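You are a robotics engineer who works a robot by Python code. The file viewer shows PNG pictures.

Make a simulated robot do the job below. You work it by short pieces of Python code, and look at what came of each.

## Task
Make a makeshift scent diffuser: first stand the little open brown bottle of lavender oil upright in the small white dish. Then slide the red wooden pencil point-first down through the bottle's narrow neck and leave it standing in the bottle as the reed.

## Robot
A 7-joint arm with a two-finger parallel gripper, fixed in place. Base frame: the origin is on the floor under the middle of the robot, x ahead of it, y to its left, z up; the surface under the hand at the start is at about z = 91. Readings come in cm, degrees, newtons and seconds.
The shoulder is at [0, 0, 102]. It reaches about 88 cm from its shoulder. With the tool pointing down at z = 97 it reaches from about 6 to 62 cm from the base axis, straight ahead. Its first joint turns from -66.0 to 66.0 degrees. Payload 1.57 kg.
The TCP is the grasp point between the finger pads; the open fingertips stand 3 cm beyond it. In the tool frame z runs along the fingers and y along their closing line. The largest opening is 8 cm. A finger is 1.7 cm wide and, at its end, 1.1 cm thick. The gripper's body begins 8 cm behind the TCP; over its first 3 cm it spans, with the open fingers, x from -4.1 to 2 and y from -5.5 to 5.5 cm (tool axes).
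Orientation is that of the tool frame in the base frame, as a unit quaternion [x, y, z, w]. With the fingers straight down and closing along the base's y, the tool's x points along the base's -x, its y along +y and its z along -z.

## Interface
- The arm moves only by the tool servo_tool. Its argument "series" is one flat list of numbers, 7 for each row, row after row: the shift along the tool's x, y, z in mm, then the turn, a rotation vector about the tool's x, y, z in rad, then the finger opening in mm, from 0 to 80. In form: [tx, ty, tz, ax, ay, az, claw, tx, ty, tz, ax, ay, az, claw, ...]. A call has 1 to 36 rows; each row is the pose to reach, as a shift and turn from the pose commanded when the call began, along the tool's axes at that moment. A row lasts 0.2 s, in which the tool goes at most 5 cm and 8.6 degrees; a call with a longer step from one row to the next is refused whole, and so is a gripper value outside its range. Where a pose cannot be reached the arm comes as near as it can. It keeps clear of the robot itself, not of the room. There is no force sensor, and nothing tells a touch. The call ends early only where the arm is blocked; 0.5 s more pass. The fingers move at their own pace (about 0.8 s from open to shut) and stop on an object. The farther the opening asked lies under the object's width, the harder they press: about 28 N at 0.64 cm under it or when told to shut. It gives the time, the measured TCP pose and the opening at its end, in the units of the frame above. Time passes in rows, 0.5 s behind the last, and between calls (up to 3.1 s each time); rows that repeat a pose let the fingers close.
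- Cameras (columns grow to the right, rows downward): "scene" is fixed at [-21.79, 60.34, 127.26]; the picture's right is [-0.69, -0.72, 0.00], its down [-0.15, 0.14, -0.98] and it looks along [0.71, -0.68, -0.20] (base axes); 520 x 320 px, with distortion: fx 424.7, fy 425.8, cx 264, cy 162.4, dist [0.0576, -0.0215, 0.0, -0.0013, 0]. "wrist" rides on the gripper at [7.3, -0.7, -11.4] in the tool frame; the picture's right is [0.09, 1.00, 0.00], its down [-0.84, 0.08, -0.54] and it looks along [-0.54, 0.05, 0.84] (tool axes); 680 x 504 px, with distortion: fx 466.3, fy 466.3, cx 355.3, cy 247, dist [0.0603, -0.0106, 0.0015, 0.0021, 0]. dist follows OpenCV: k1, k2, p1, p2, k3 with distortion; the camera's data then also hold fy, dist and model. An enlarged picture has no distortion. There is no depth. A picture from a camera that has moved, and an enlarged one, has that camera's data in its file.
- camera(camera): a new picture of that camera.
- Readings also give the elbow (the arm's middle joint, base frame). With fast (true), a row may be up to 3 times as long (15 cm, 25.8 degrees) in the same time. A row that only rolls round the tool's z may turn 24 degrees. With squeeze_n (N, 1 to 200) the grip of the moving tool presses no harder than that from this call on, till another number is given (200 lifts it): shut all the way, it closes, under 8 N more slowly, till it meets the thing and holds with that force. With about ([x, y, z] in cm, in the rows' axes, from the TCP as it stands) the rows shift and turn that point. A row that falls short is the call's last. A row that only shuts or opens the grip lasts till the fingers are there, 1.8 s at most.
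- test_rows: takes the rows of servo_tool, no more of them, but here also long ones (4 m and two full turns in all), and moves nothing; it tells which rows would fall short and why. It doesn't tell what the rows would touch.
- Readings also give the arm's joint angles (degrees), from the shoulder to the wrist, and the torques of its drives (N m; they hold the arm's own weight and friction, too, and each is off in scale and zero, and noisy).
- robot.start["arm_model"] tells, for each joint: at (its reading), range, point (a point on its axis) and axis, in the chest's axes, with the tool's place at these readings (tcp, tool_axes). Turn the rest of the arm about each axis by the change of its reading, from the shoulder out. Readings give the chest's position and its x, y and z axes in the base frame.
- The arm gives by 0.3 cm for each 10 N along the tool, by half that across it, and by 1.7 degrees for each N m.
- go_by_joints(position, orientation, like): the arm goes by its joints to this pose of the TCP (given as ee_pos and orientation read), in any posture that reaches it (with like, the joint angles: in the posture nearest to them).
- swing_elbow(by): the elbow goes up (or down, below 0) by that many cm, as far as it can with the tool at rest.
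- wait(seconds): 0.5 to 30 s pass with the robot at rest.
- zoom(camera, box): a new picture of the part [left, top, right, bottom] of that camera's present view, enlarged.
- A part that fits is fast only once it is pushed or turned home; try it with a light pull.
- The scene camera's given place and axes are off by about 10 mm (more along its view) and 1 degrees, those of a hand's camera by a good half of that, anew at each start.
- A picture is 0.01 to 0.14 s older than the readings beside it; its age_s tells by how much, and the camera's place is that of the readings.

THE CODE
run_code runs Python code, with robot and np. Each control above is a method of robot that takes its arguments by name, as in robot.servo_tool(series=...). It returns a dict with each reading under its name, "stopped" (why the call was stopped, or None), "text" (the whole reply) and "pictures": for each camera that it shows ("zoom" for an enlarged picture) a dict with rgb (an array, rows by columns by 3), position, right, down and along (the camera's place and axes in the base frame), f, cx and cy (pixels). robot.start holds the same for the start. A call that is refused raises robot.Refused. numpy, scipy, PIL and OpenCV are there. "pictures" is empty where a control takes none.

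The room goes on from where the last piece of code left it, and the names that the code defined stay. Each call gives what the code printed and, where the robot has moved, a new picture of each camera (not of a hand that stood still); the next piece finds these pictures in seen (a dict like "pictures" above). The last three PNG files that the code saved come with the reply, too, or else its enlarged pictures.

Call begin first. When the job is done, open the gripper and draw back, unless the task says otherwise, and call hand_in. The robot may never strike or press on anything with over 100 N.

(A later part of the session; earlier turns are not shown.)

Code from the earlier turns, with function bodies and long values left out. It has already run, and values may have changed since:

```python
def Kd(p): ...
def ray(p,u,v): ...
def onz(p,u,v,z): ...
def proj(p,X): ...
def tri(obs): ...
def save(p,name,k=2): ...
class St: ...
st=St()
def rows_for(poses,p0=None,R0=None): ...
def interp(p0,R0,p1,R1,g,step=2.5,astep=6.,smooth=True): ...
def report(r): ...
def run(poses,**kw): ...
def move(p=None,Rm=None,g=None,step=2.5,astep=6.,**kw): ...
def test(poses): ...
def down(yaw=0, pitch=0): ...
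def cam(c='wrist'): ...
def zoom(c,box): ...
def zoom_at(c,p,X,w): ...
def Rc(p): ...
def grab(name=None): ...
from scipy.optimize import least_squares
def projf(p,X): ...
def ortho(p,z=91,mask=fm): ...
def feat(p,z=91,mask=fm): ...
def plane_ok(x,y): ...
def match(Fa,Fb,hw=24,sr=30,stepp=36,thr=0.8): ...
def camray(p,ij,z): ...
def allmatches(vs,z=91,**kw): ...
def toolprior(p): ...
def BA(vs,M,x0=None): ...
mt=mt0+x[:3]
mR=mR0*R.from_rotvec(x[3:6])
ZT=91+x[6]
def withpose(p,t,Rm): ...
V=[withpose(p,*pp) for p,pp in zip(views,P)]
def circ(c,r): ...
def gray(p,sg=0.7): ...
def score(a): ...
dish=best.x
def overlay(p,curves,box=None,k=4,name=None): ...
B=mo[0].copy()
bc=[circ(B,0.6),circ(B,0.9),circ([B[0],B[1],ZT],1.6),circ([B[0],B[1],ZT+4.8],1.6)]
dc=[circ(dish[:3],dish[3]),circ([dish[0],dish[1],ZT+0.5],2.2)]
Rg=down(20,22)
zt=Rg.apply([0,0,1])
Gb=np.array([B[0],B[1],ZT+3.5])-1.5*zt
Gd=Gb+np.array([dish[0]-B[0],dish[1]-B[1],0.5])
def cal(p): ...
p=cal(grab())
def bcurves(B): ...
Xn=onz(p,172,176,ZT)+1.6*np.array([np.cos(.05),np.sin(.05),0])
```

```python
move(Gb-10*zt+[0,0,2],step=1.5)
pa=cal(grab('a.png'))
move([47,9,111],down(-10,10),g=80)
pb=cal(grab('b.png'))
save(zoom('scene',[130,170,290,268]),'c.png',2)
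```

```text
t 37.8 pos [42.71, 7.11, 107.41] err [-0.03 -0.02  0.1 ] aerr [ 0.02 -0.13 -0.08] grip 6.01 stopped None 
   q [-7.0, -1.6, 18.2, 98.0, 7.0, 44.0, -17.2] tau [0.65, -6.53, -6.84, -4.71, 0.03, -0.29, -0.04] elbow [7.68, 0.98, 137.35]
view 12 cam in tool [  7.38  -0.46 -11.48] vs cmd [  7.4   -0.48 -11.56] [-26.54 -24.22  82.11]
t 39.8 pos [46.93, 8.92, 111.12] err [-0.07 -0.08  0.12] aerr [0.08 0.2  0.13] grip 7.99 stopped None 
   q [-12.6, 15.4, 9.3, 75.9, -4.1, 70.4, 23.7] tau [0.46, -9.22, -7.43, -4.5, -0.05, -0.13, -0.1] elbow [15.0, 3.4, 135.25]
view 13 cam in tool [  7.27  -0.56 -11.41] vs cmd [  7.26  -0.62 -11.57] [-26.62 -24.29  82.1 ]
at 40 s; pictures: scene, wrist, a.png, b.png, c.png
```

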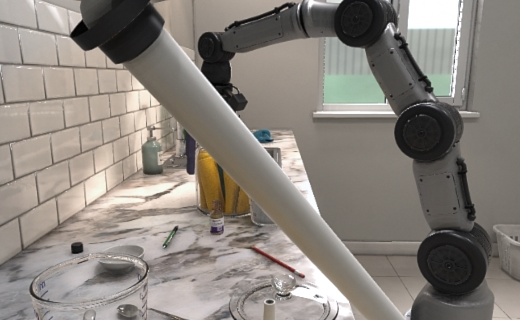

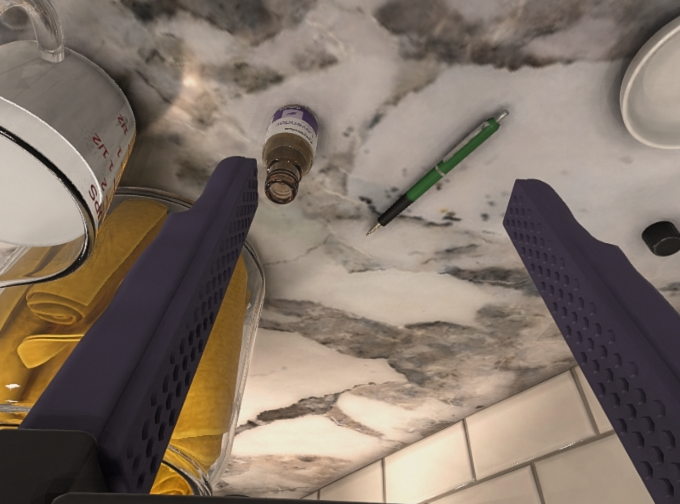

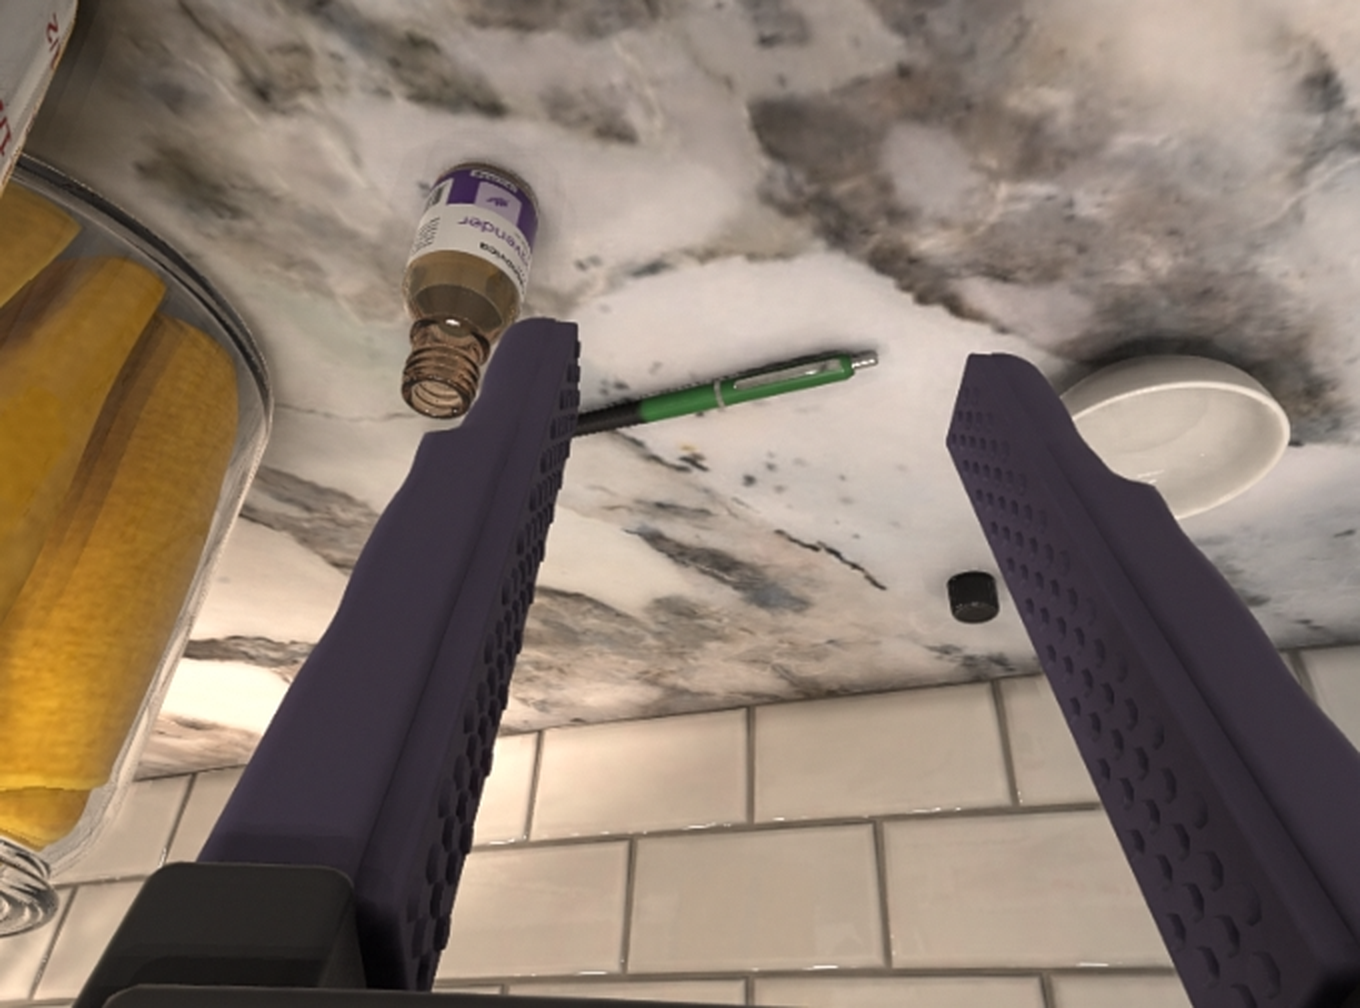

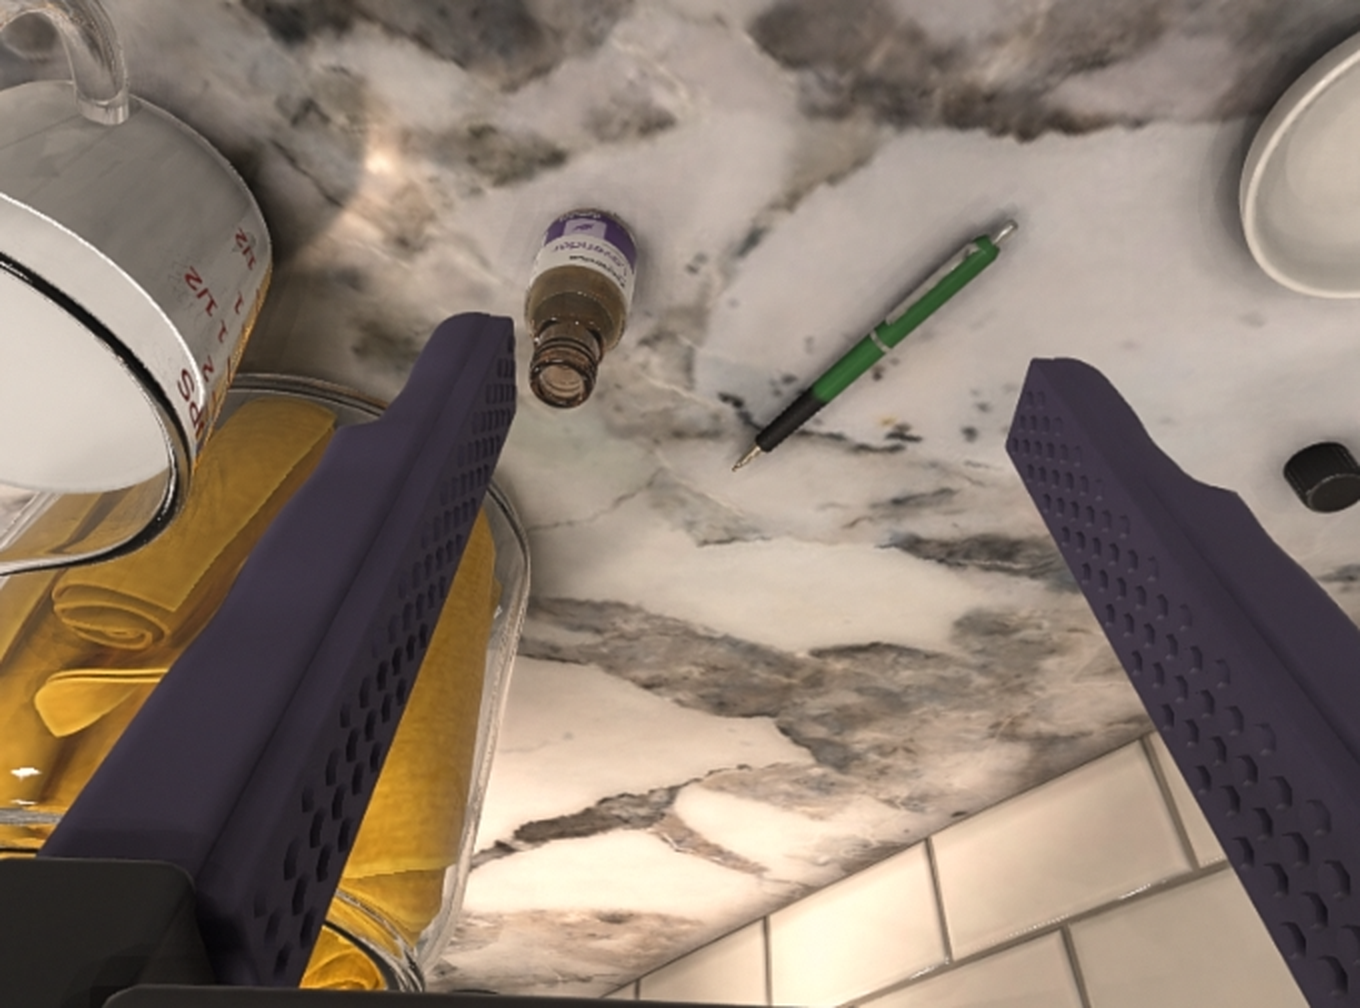

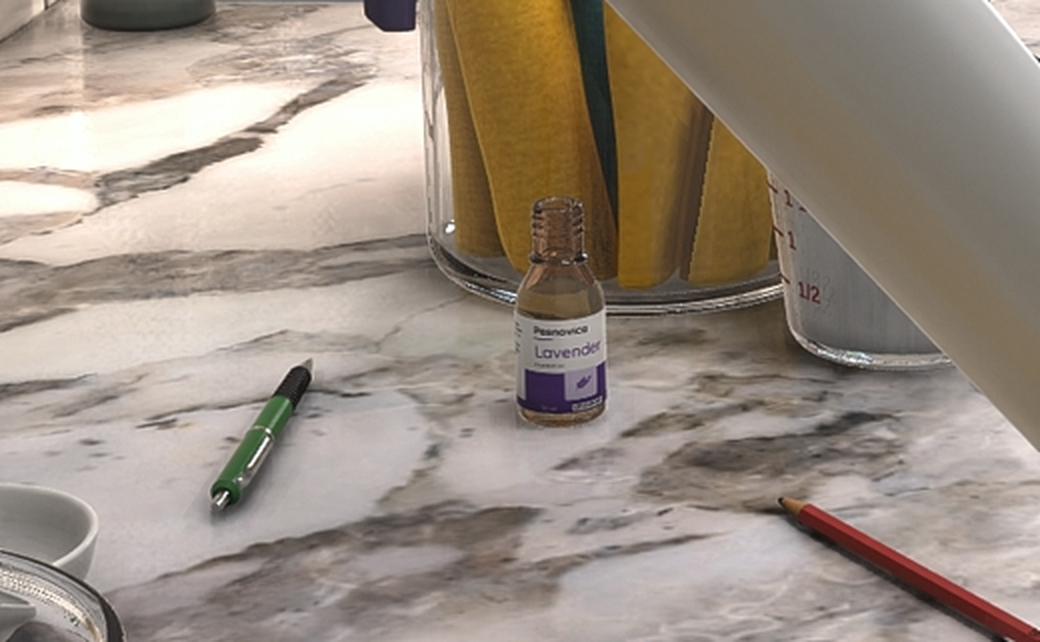

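```python
print(tri([(pa,219,198.5),(pb,280.5,191.5)]), onz(pa,219,198.5,98.93), onz(pb,280.5,191.5,98.93))
B=(onz(pa,219,198.5,98.93)+onz(pb,280.5,191.5,98.93))/2
def fitcirc(obs,x0):
    def f(a): return [np.linalg.norm(onz(p,u,v,a[2])[:2]-a[:2])-a[3] for p,u,v in obs]
    r=least_squares(f,x0); return r.x,np.abs(r.fun).max()
mug=fitcirc([(V[0],255,221),(V[0],295,236),(V[0],317,270),(V[0],300,307),(V[0],260,321),(V[0],225,319),(V[1],5,52),(V[1],50,88),(V[1],74,140),(V[1],55,182),(V[1],10,192),(pb,3,128),(pb,60,175),(pb,95,235),(pb,70,272),(pb,10,286)],[50,-11,103,5]);print('mug',mug)
jar=fitcirc([(V[0],240,391),(V[0],310,411),(V[0],342,460),(V[0],310,491),(V[0],165,455),(V[0],185,408),(V[1],5,313),(V[1],27,355),(V[1],8,392),(pb,10,408),(pb,180,452),(pb,210,488)],[66,-10,115,7]);print('jar rim',jar)
def fitz(obs,z,x0):
    r=least_squares(lambda a:[np.linalg.norm(onz(p,u,v,z)[:2]-a[:2])-a[2] for p,u,v in obs],x0);return r.x,np.abs(r.fun).max()
jb=fitz([(pb,130,187),(pb,185,200),(pb,250,243),(pb,265,280),(V[0],325,283),(V[0],348,320),(pa,15,80),(pa,95,125),(pa,135,190),(V[1],80,165),(V[1],120,210),(V[1],128,240)],ZT+.5,[66,-10,9]);print('jar base',jb)
print('handle',tri([(V[0],315,174),(V[1],118,46)]),tri([(V[0],287,225),(V[1],48,82)]))
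overlay(pb,bcurves(B)+[circ(mug[0][:3],mug[0][3]),circ(jar[0][:3],jar[0][3]),circ([*jb[0][:2],ZT+.5],jb[0][2])],k=2,name='a.png');print(B)
```

```text
(array([53.67,  3.04, 99.05]), array([0.04, 0.04])) [53.77  3.07 98.93] [53.78  2.97 98.93]
mug (array([ 51.29, -12.3 , 101.79,   6.01]), np.float64(0.3457967617323341))
jar rim (array([ 67.26, -11.29, 108.97,   8.49]), np.float64(0.4414879504775975))
jar base (array([ 66.51, -11.03,   8.84]), np.float64(0.500521113364627))
handle (array([43.34, -7.06, 95.99]), array([0.06, 0.06])) (array([ 46.27,  -9.1 , 101.07]), array([0.06, 0.06]))
[53.78  3.02 98.93]
at 40 s; pictures: a.png
```

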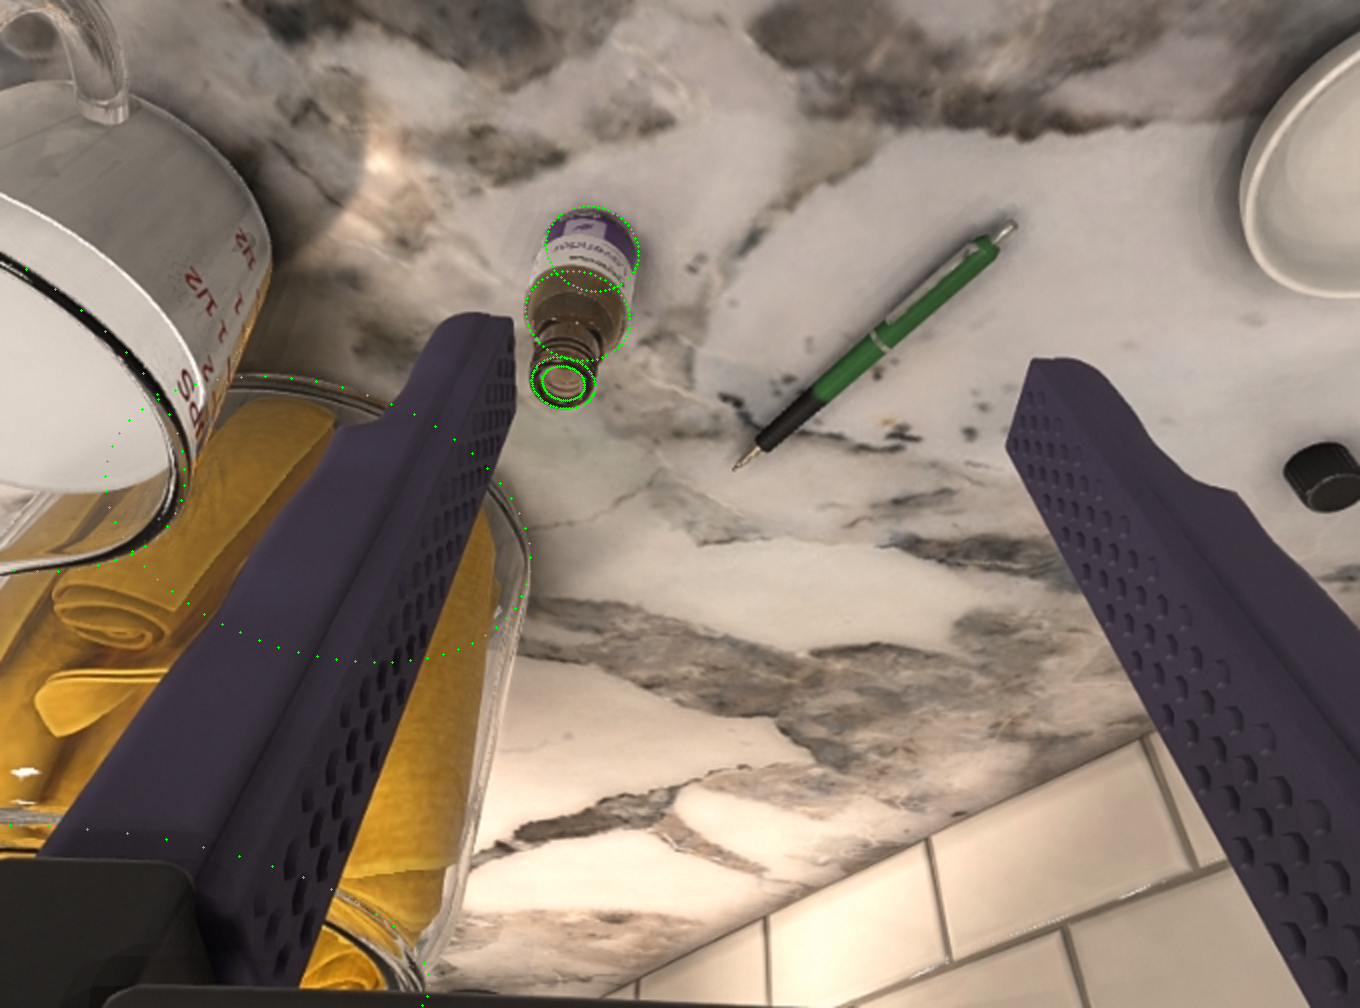

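```python
Rg=down(-8,22); zt=Rg.apply([0,0,1])
Gb=np.array([B[0],B[1],ZT+3.5])-1.5*zt
move(Gb-9*zt+[0,0,1],Rg,g=70)
p=cal(grab()); overlay(p,bcurves(B),k=2,name='a.png');
move(Gb-5*zt,step=1.2)
p=cal(grab()); overlay(p,bcurves(B),k=2,name='b.png');
```

```text
t 41.2 pos [49.8, 3.6, 105.5] err [-0.08  0.03  0.12] aerr [-0.29  0.05 -0.11] grip 7.02 stopped None 
   q [-6.3, 10.1, 17.2, 87.1, -7.1, 44.5, 18.2] tau [0.3, -8.38, -7.57, -4.37, -0.19, -0.26, 0.02] elbow [14.33, 1.4, 135.23]
view 14 cam in tool [  7.37  -0.68 -11.44] vs cmd [  7.4   -0.74 -11.58] [-26.52 -24.07  82.24]
t 42.9 pos [51.32, 3.41, 100.79] err [-0.04  0.05  0.12] aerr [-0.28  0.18 -0.12] grip 7.02 stopped None 
   q [-5.8, 13.6, 20.2, 87.1, -7.8, 38.1, 18.9] tau [0.58, -9.47, -8.01, -4.34, -0.07, -0.33, -0.05] elbow [17.21, 1.94, 133.67]
view 15 cam in tool [  7.27  -0.78 -11.46] vs cmd [  7.24  -0.81 -11.6 ] [-26.49 -24.19  82.22]
at 43 s; pictures: scene, wrist, a.png, b.png
```

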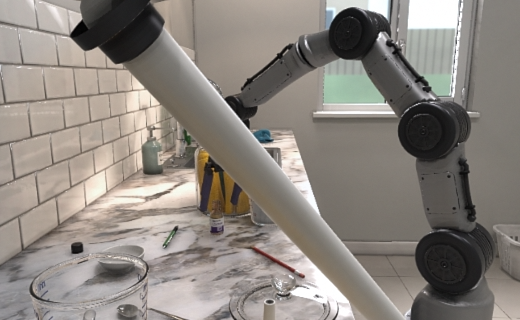

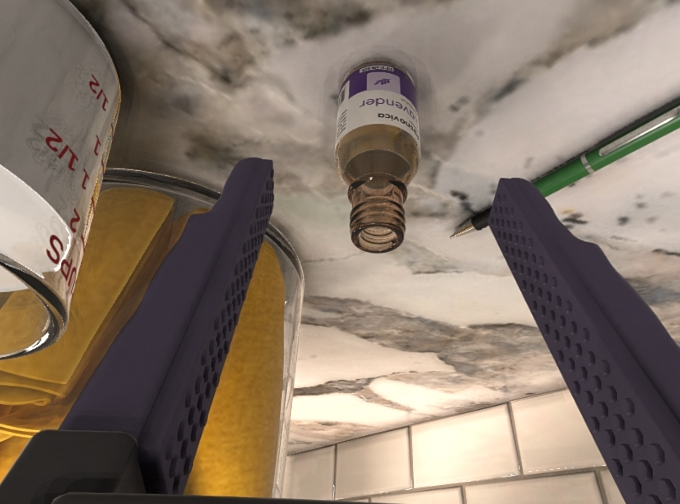

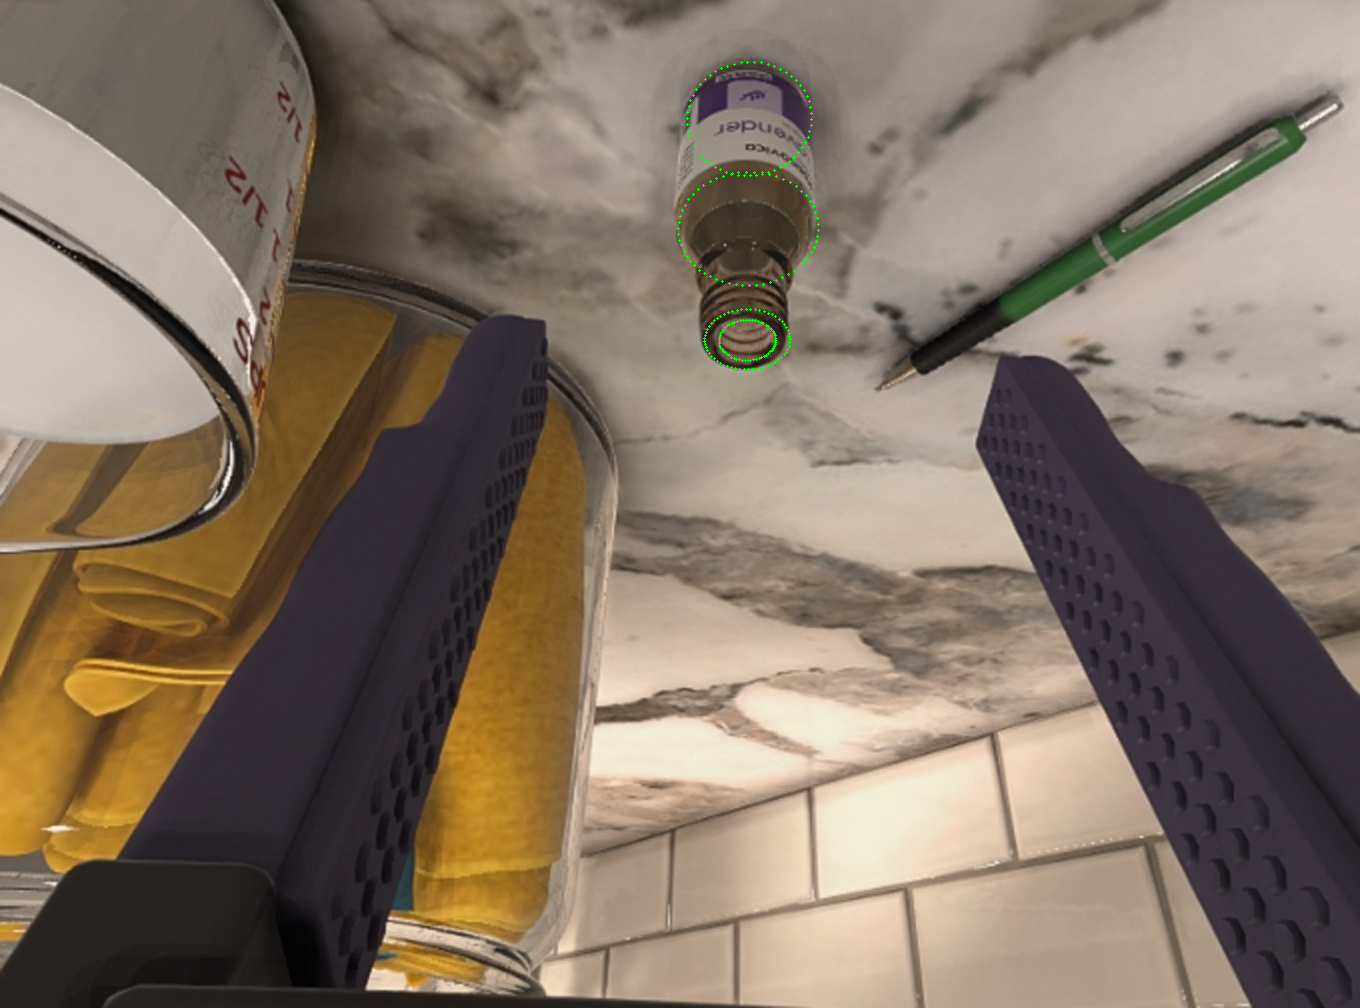

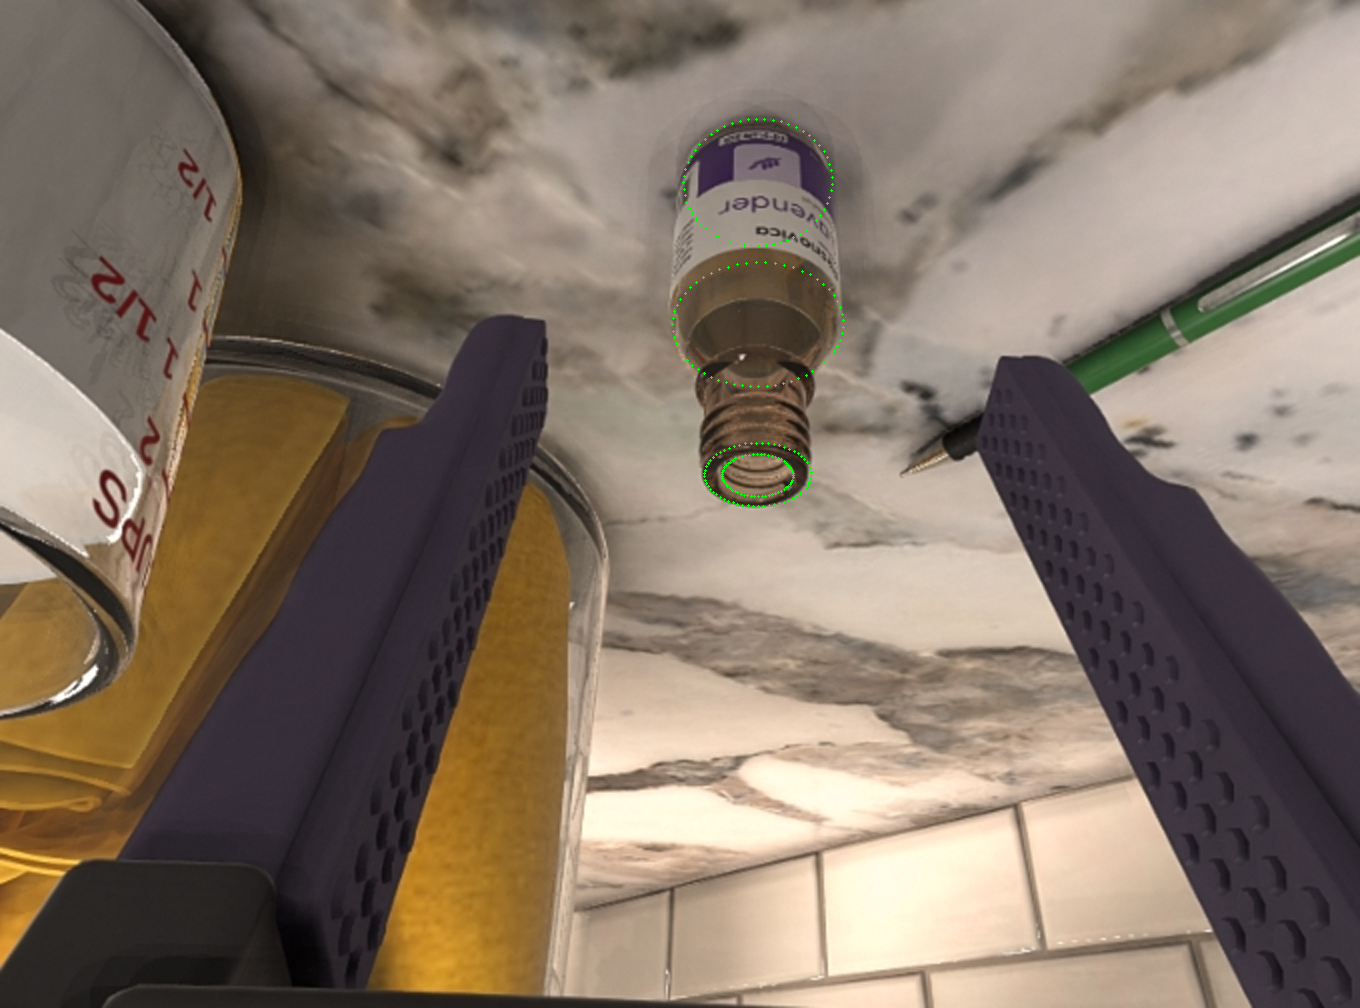

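```python
B[1]-=0.04; Gb[1]-=0.06
move(Gb,step=1.0)
p=cal(grab()); overlay(p,bcurves(B),k=2,name='b.png');
```

```text
t 44.6 pos [53.17, 3.04, 96.03] err [-0.05 -0.   -0.01] aerr [-0.28  0.18 -0.12] grip 7.02 stopped None 
   q [-5.2, 18.5, 22.6, 85.3, -8.6, 32.5, 19.4] tau [0.46, -10.43, -8.05, -4.08, -0.1, -0.42, 0.0] elbow [20.21, 1.68, 131.38]
view 16 cam in tool [  7.28  -0.6  -11.61] vs cmd [  7.29  -0.68 -11.64] [-26.51 -24.31  82.17]
at 45 s; pictures: scene, wrist, b.png
```

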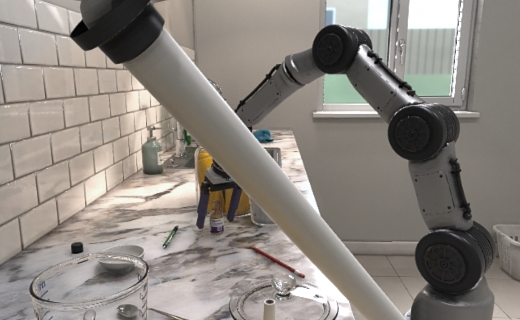

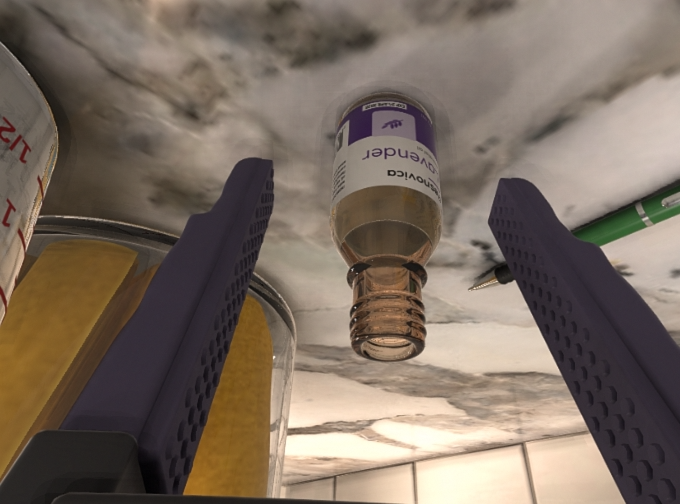

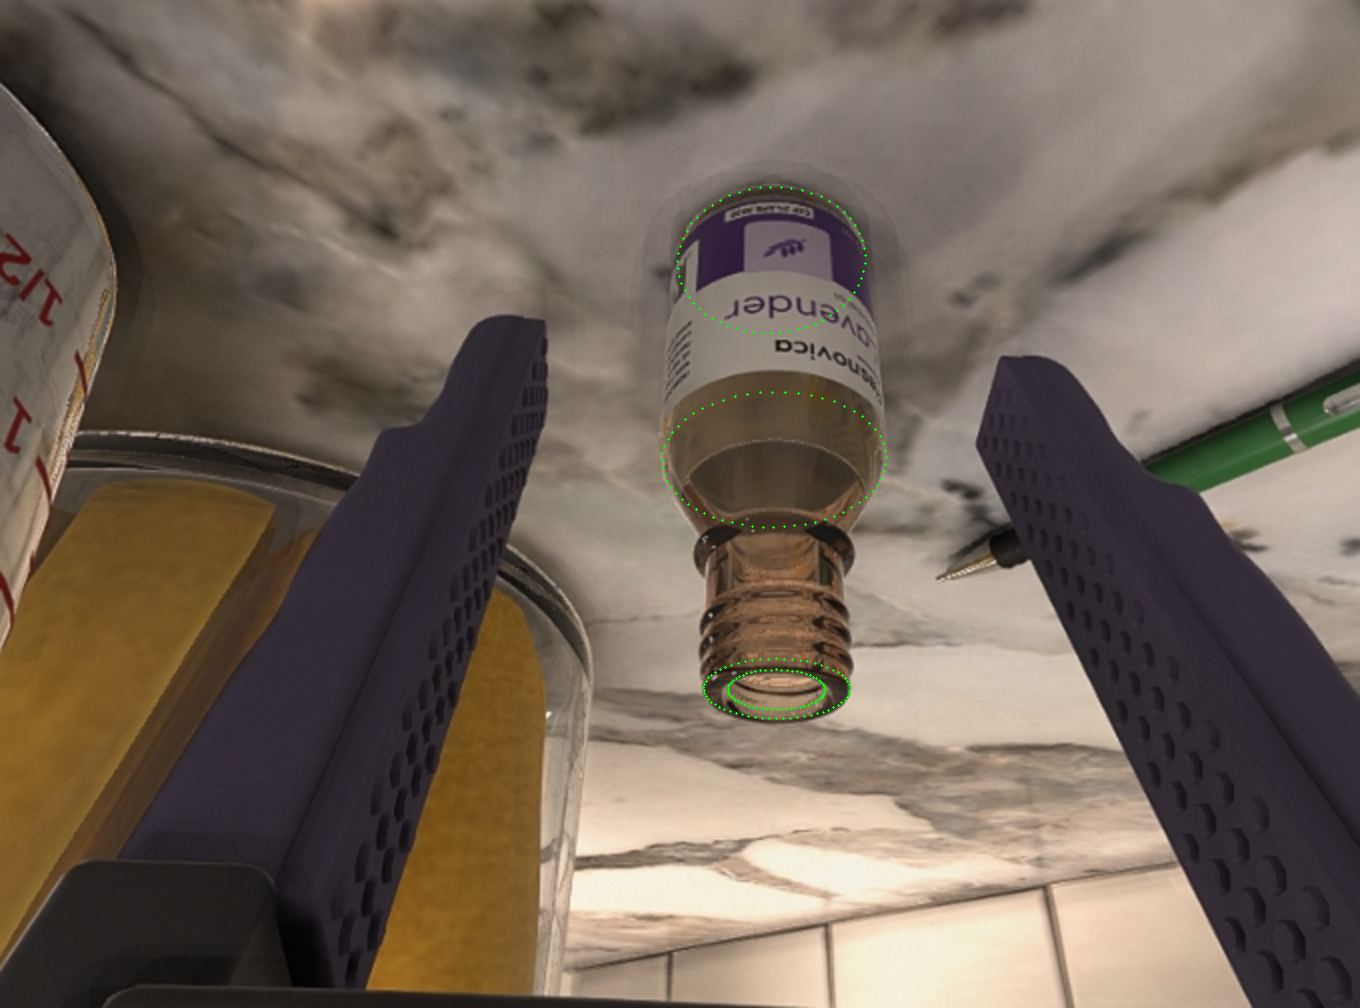

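```python
def grip(g,n=2,**kw): return run([(st.p.copy(),st.R,g)]*n,**kw)
grip(42,1)
grip(0,4,squeeze_n=15)
p=cal(grab()); overlay(p,bcurves(B),k=2,name='b.png');
pg0=p
save(zoom('scene',[175,185,265,241]),'c.png',2)
```

```text
t 45.2 pos [53.18, 3.03, 96.04] err [-0.04 -0.01  0.  ] aerr [-0.29  0.05 -0.11] grip 4.18 stopped None 
   q [-5.2, 18.5, 22.6, 85.3, -8.6, 32.5, 19.4] tau [0.38, -10.06, -8.08, -4.08, -0.08, -0.29, -0.06] elbow [20.21, 1.68, 131.38]
t 46.8 pos [53.18, 3.03, 96.04] err [-0.04 -0.01  0.  ] aerr [-0.29  0.05 -0.11] grip 3.02 stopped None 
   q [-5.2, 18.5, 22.6, 85.3, -8.6, 32.5, 19.4] tau [0.4, -10.23, -8.2, -4.0, -0.07, -0.32, -0.03] elbow [20.21, 1.68, 131.38]
view 17 cam in tool [  7.26  -0.58 -11.63] vs cmd [  7.28  -0.67 -11.65] [-26.43 -24.23  82.19]
at 47 s; pictures: scene, wrist, b.png, c.png
```

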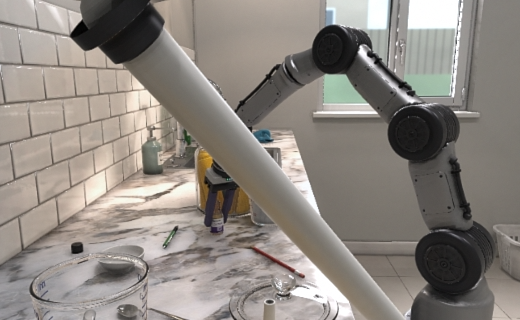

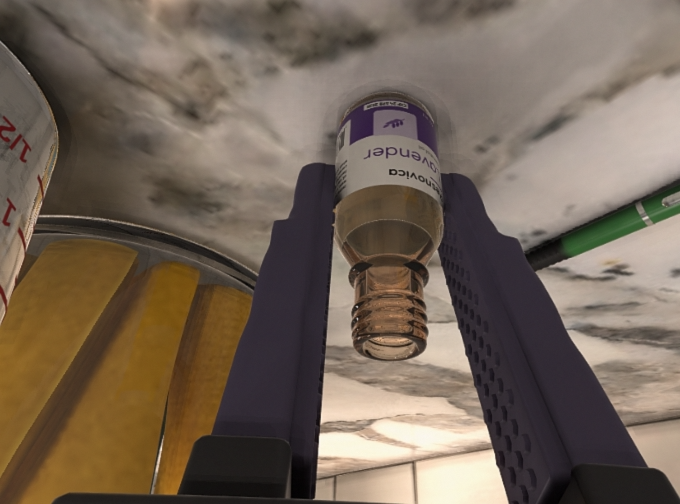

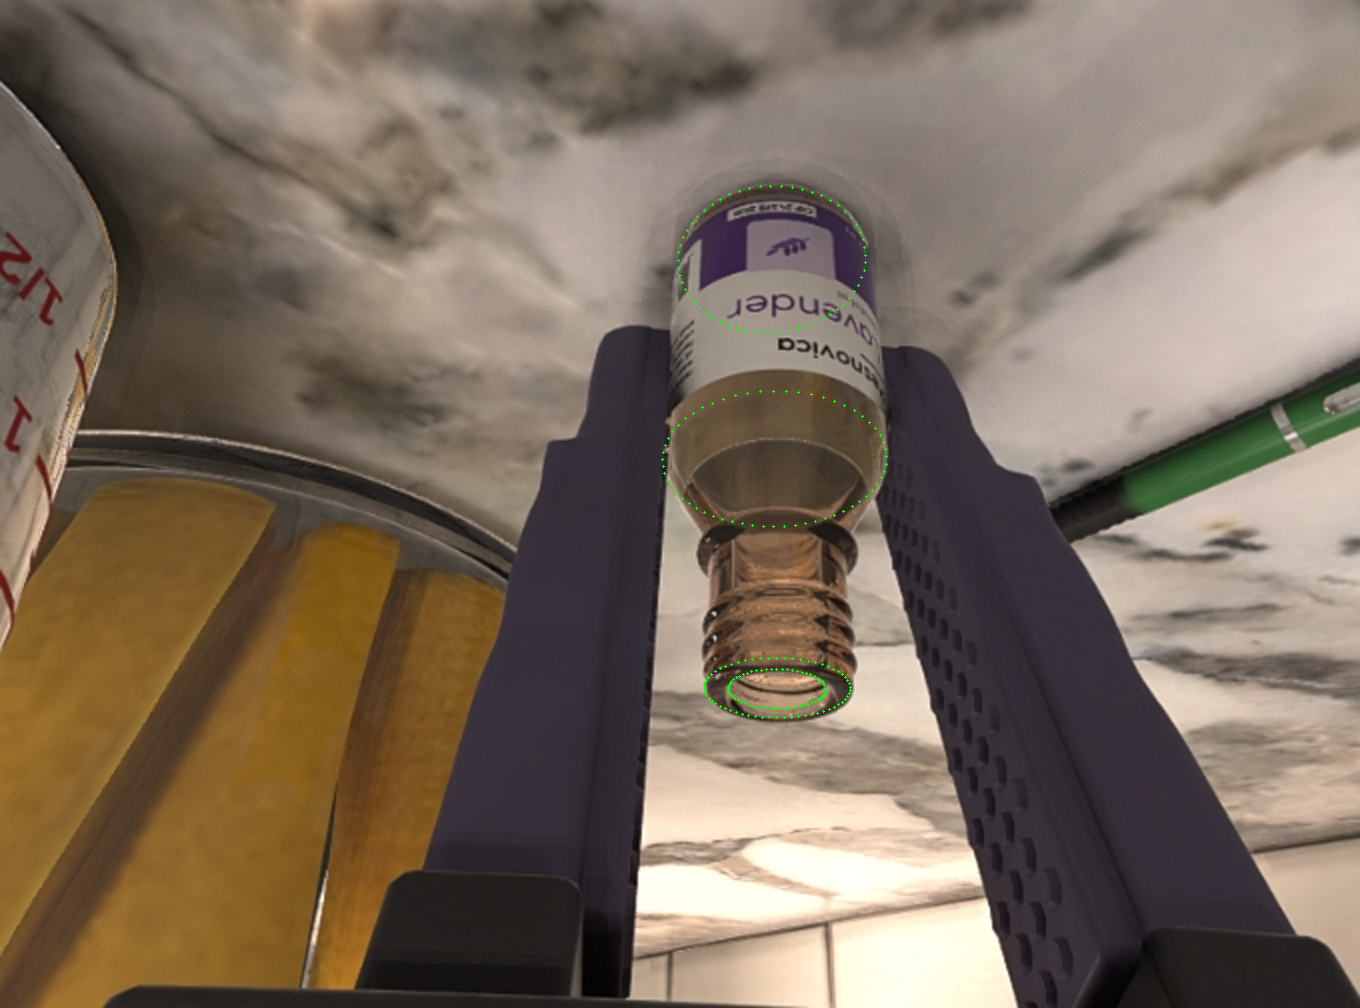

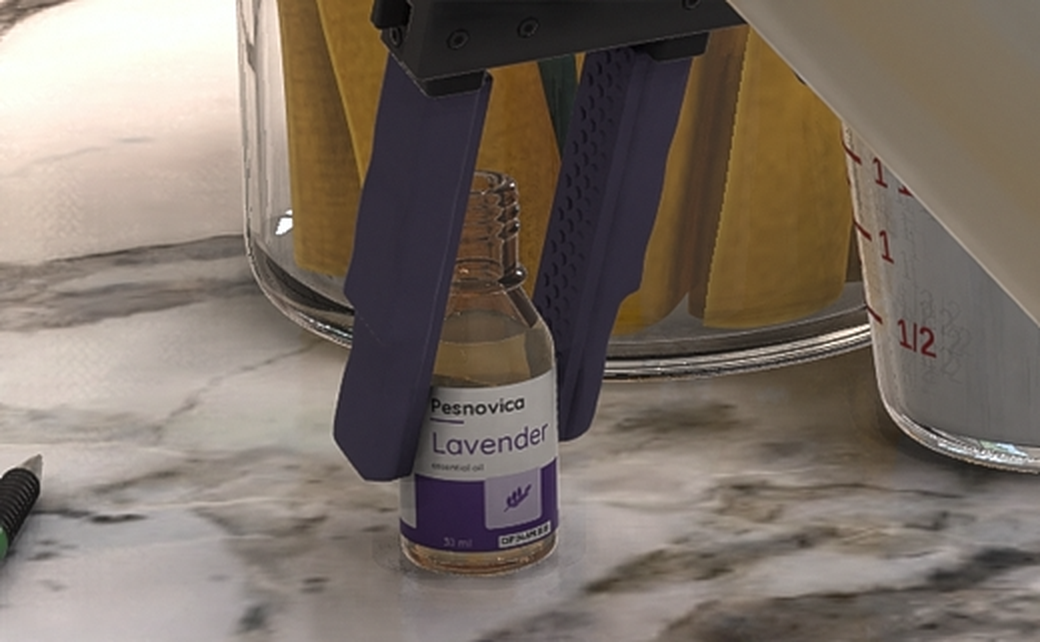

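```python
base_t=Rg.inv().apply(np.array([B[0],B[1],ZT])-Gb); print(base_t)
move(Gb+[0,0,7],step=1.0)
Rp=down(25,22)
def tcp_for_base(X,Rm): return np.array(X)-Rm.apply(base_t)
move(tcp_for_base([dish[0],dish[1],ZT+7],Rp),Rp,step=1.5,astep=3)
p=cal(grab()); overlay(p,dc,k=2,name='b.png');
save(zoom('scene',[60,200,180,290]),'c.png',2)
```

```text
[1.31 0.02 4.74]
t 49.2 pos [53.18, 3.04, 103.03] err [-0.04 -0.   -0.01] aerr [-0.28  0.18 -0.12] grip 3.02 stopped None 
   q [-5.2, 16.1, 17.5, 82.0, -6.7, 43.2, 17.0] tau [0.4, -10.07, -8.42, -4.79, -0.06, -0.31, -0.07] elbow [17.62, 1.27, 133.5]
t 54.0 pos [51.29, 26.93, 103.03] err [-0.06  0.08 -0.01] aerr [ 0.08 -0.06  0.17] grip 3.02 stopped None 
   q [-28.2, 24.3, 14.8, 72.0, -1.8, 46.9, 4.3] tau [0.19, -11.16, -8.93, -5.2, -0.1, -0.3, -0.01] elbow [18.83, 10.24, 131.41]
view 18 cam in tool [  7.32  -0.67 -11.62] vs cmd [  7.36  -0.54 -11.61] [-26.52 -24.15  82.09]
at 54 s; pictures: scene, wrist, b.png, c.png
```

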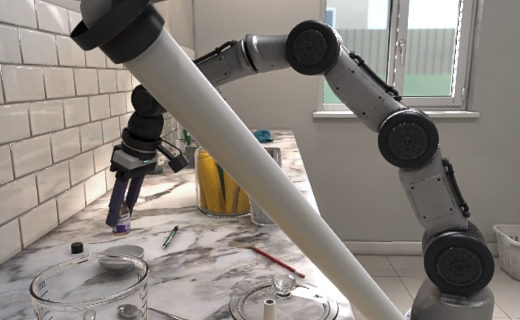

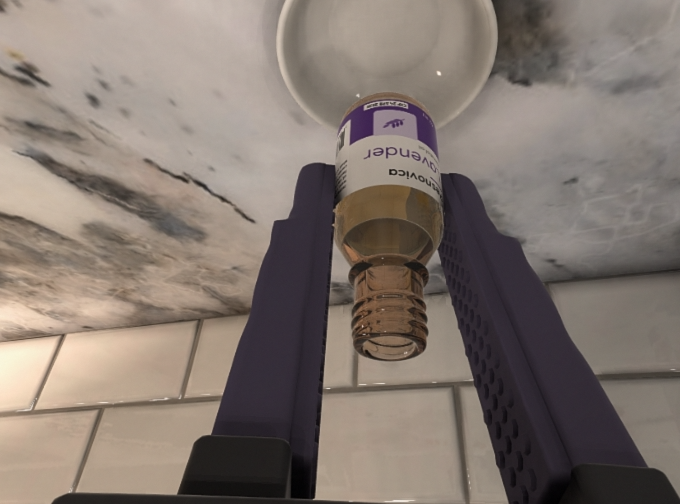

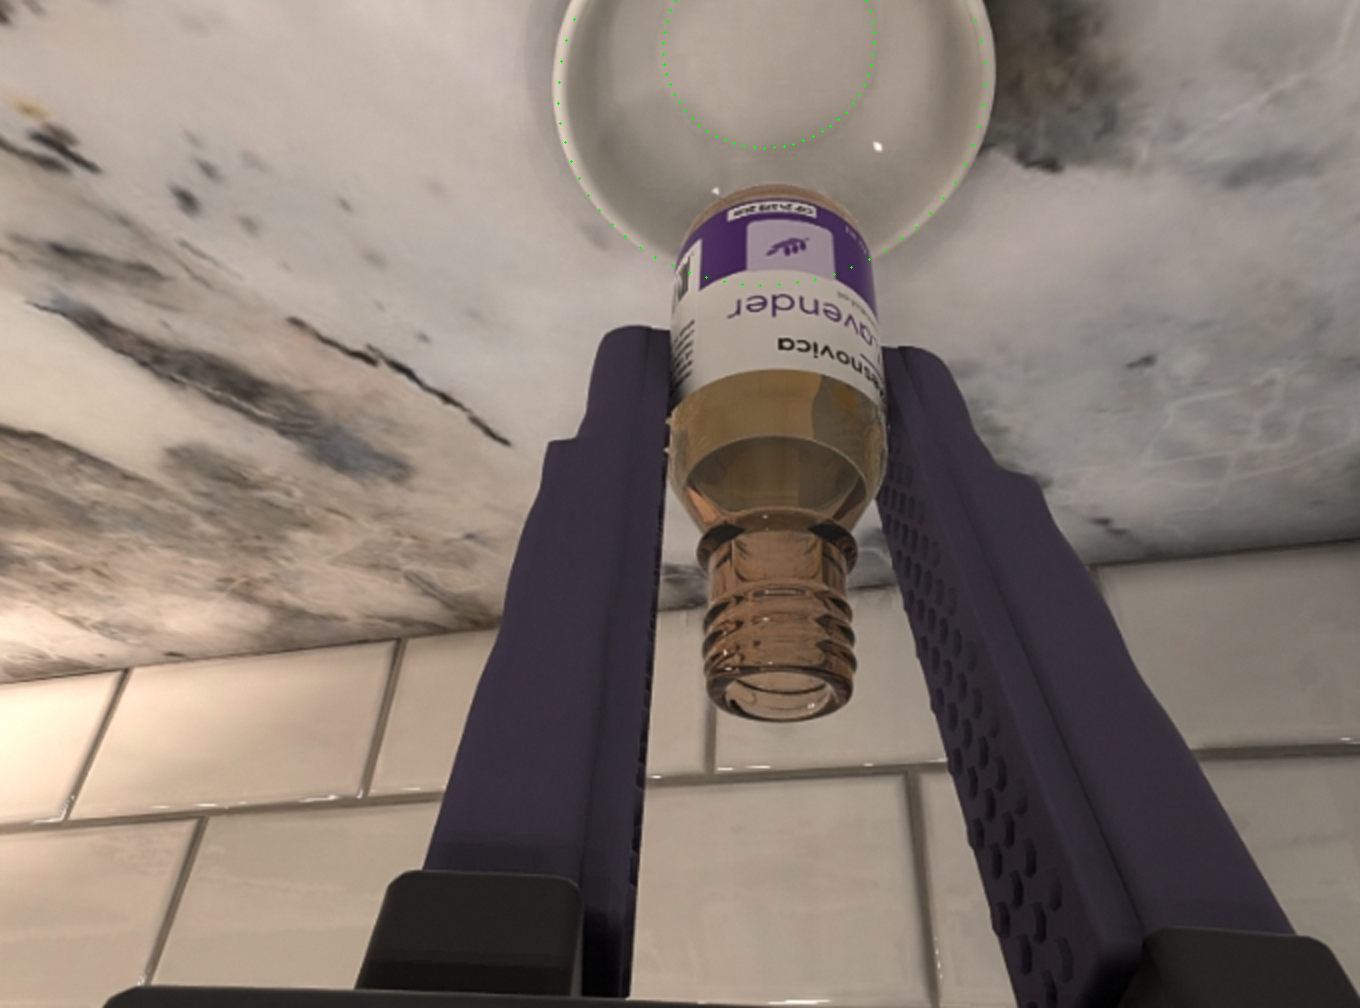

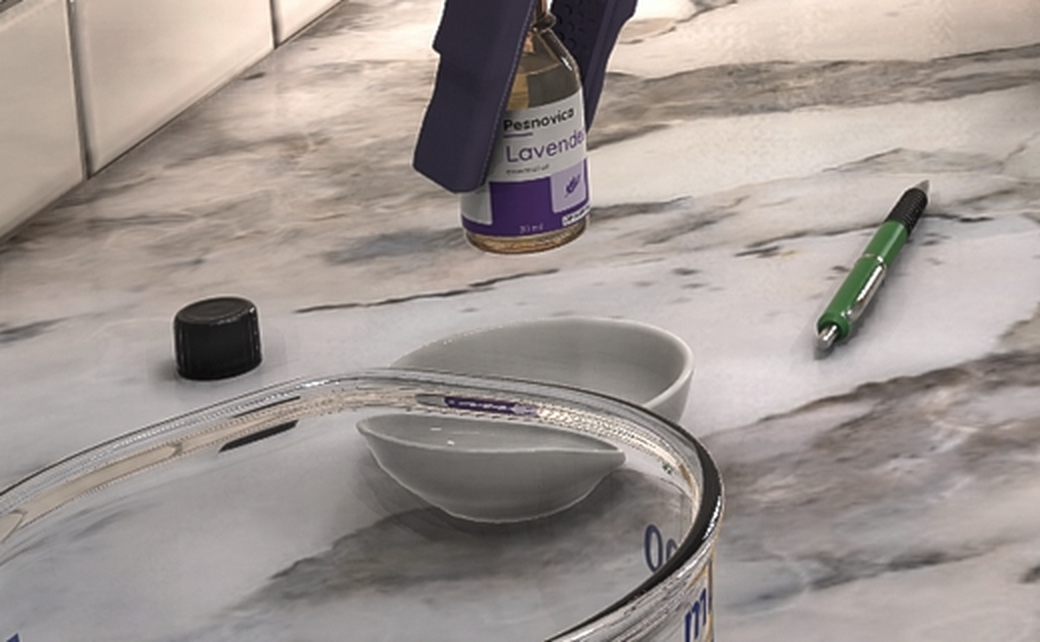

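```python
move(tcp_for_base([dish[0],dish[1],ZT+1.1],Rp),step=1.0)
tau0=np.array(st.last['joint torques'])
for h in (0.9,0.75,0.6,0.5,0.4,0.3):
    r=move(tcp_for_base([dish[0],dish[1],ZT+h],Rp))
    d=np.array(r['joint torques'])-tau0; print(h,d)
    if d[1]>1.1 and d[2]>0.7: break
p=cal(grab()); overlay(p,dc,k=2,name='b.png');
```

```text
t 55.8 pos [51.31, 26.83, 97.07] err [-0.04 -0.02 -0.07] aerr [ 0.08 -0.06  0.17] grip 3.02 stopped None 
   q [-28.1, 25.6, 19.2, 75.3, -2.1, 37.9, 4.6] tau [0.6, -11.78, -8.94, -4.26, -0.03, -0.41, -0.08] elbow [20.17, 10.96, 129.71]
t 56.3 pos [51.25, 26.78, 96.95] err [-0.1  -0.07  0.01] aerr [ 0.19 -0.04  0.15] grip 3.02 stopped None 
   q [-28.1, 25.7, 19.4, 75.4, -2.1, 37.6, 4.6] tau [0.39, -11.51, -8.56, -4.33, -0.01, -0.43, -0.03] elbow [20.47, 10.71, 129.68]
0.9 [-0.21  0.27  0.38 -0.07  0.02 -0.02  0.05]
t 57.0 pos [51.27, 26.81, 96.9] err [-0.08 -0.04  0.11] aerr [ 0.08 -0.06  0.17] grip 3.02 stopped None 
   q [-28.1, 25.7, 19.4, 75.5, -2.1, 37.4, 4.6] tau [0.98, -10.59, -8.24, -4.29, -0.07, -0.31, -0.11] elbow [20.47, 10.71, 129.68]
0.75 [ 0.38  1.19  0.7  -0.03 -0.04  0.1  -0.03]
t 57.3 pos [51.27, 26.81, 96.9] err [-0.08 -0.04  0.26] aerr [ 0.19 -0.04  0.15] grip 3.02 stopped None 
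   q [-28.1, 25.7, 19.4, 75.5, -2.1, 37.4, 4.7] tau [0.39, -9.44, -6.82, -3.45, -0.1, -0.45, -0.04] elbow [20.47, 10.71, 129.68]
0.6 [-0.21  2.34  2.12  0.81 -0.07 -0.04  0.04]
view 19 cam in tool [  7.17  -0.55 -11.55] vs cmd [  7.16  -0.5  -11.82] [-26.64 -24.1   82.11]
at 57 s; pictures: scene, wrist, b.png
```

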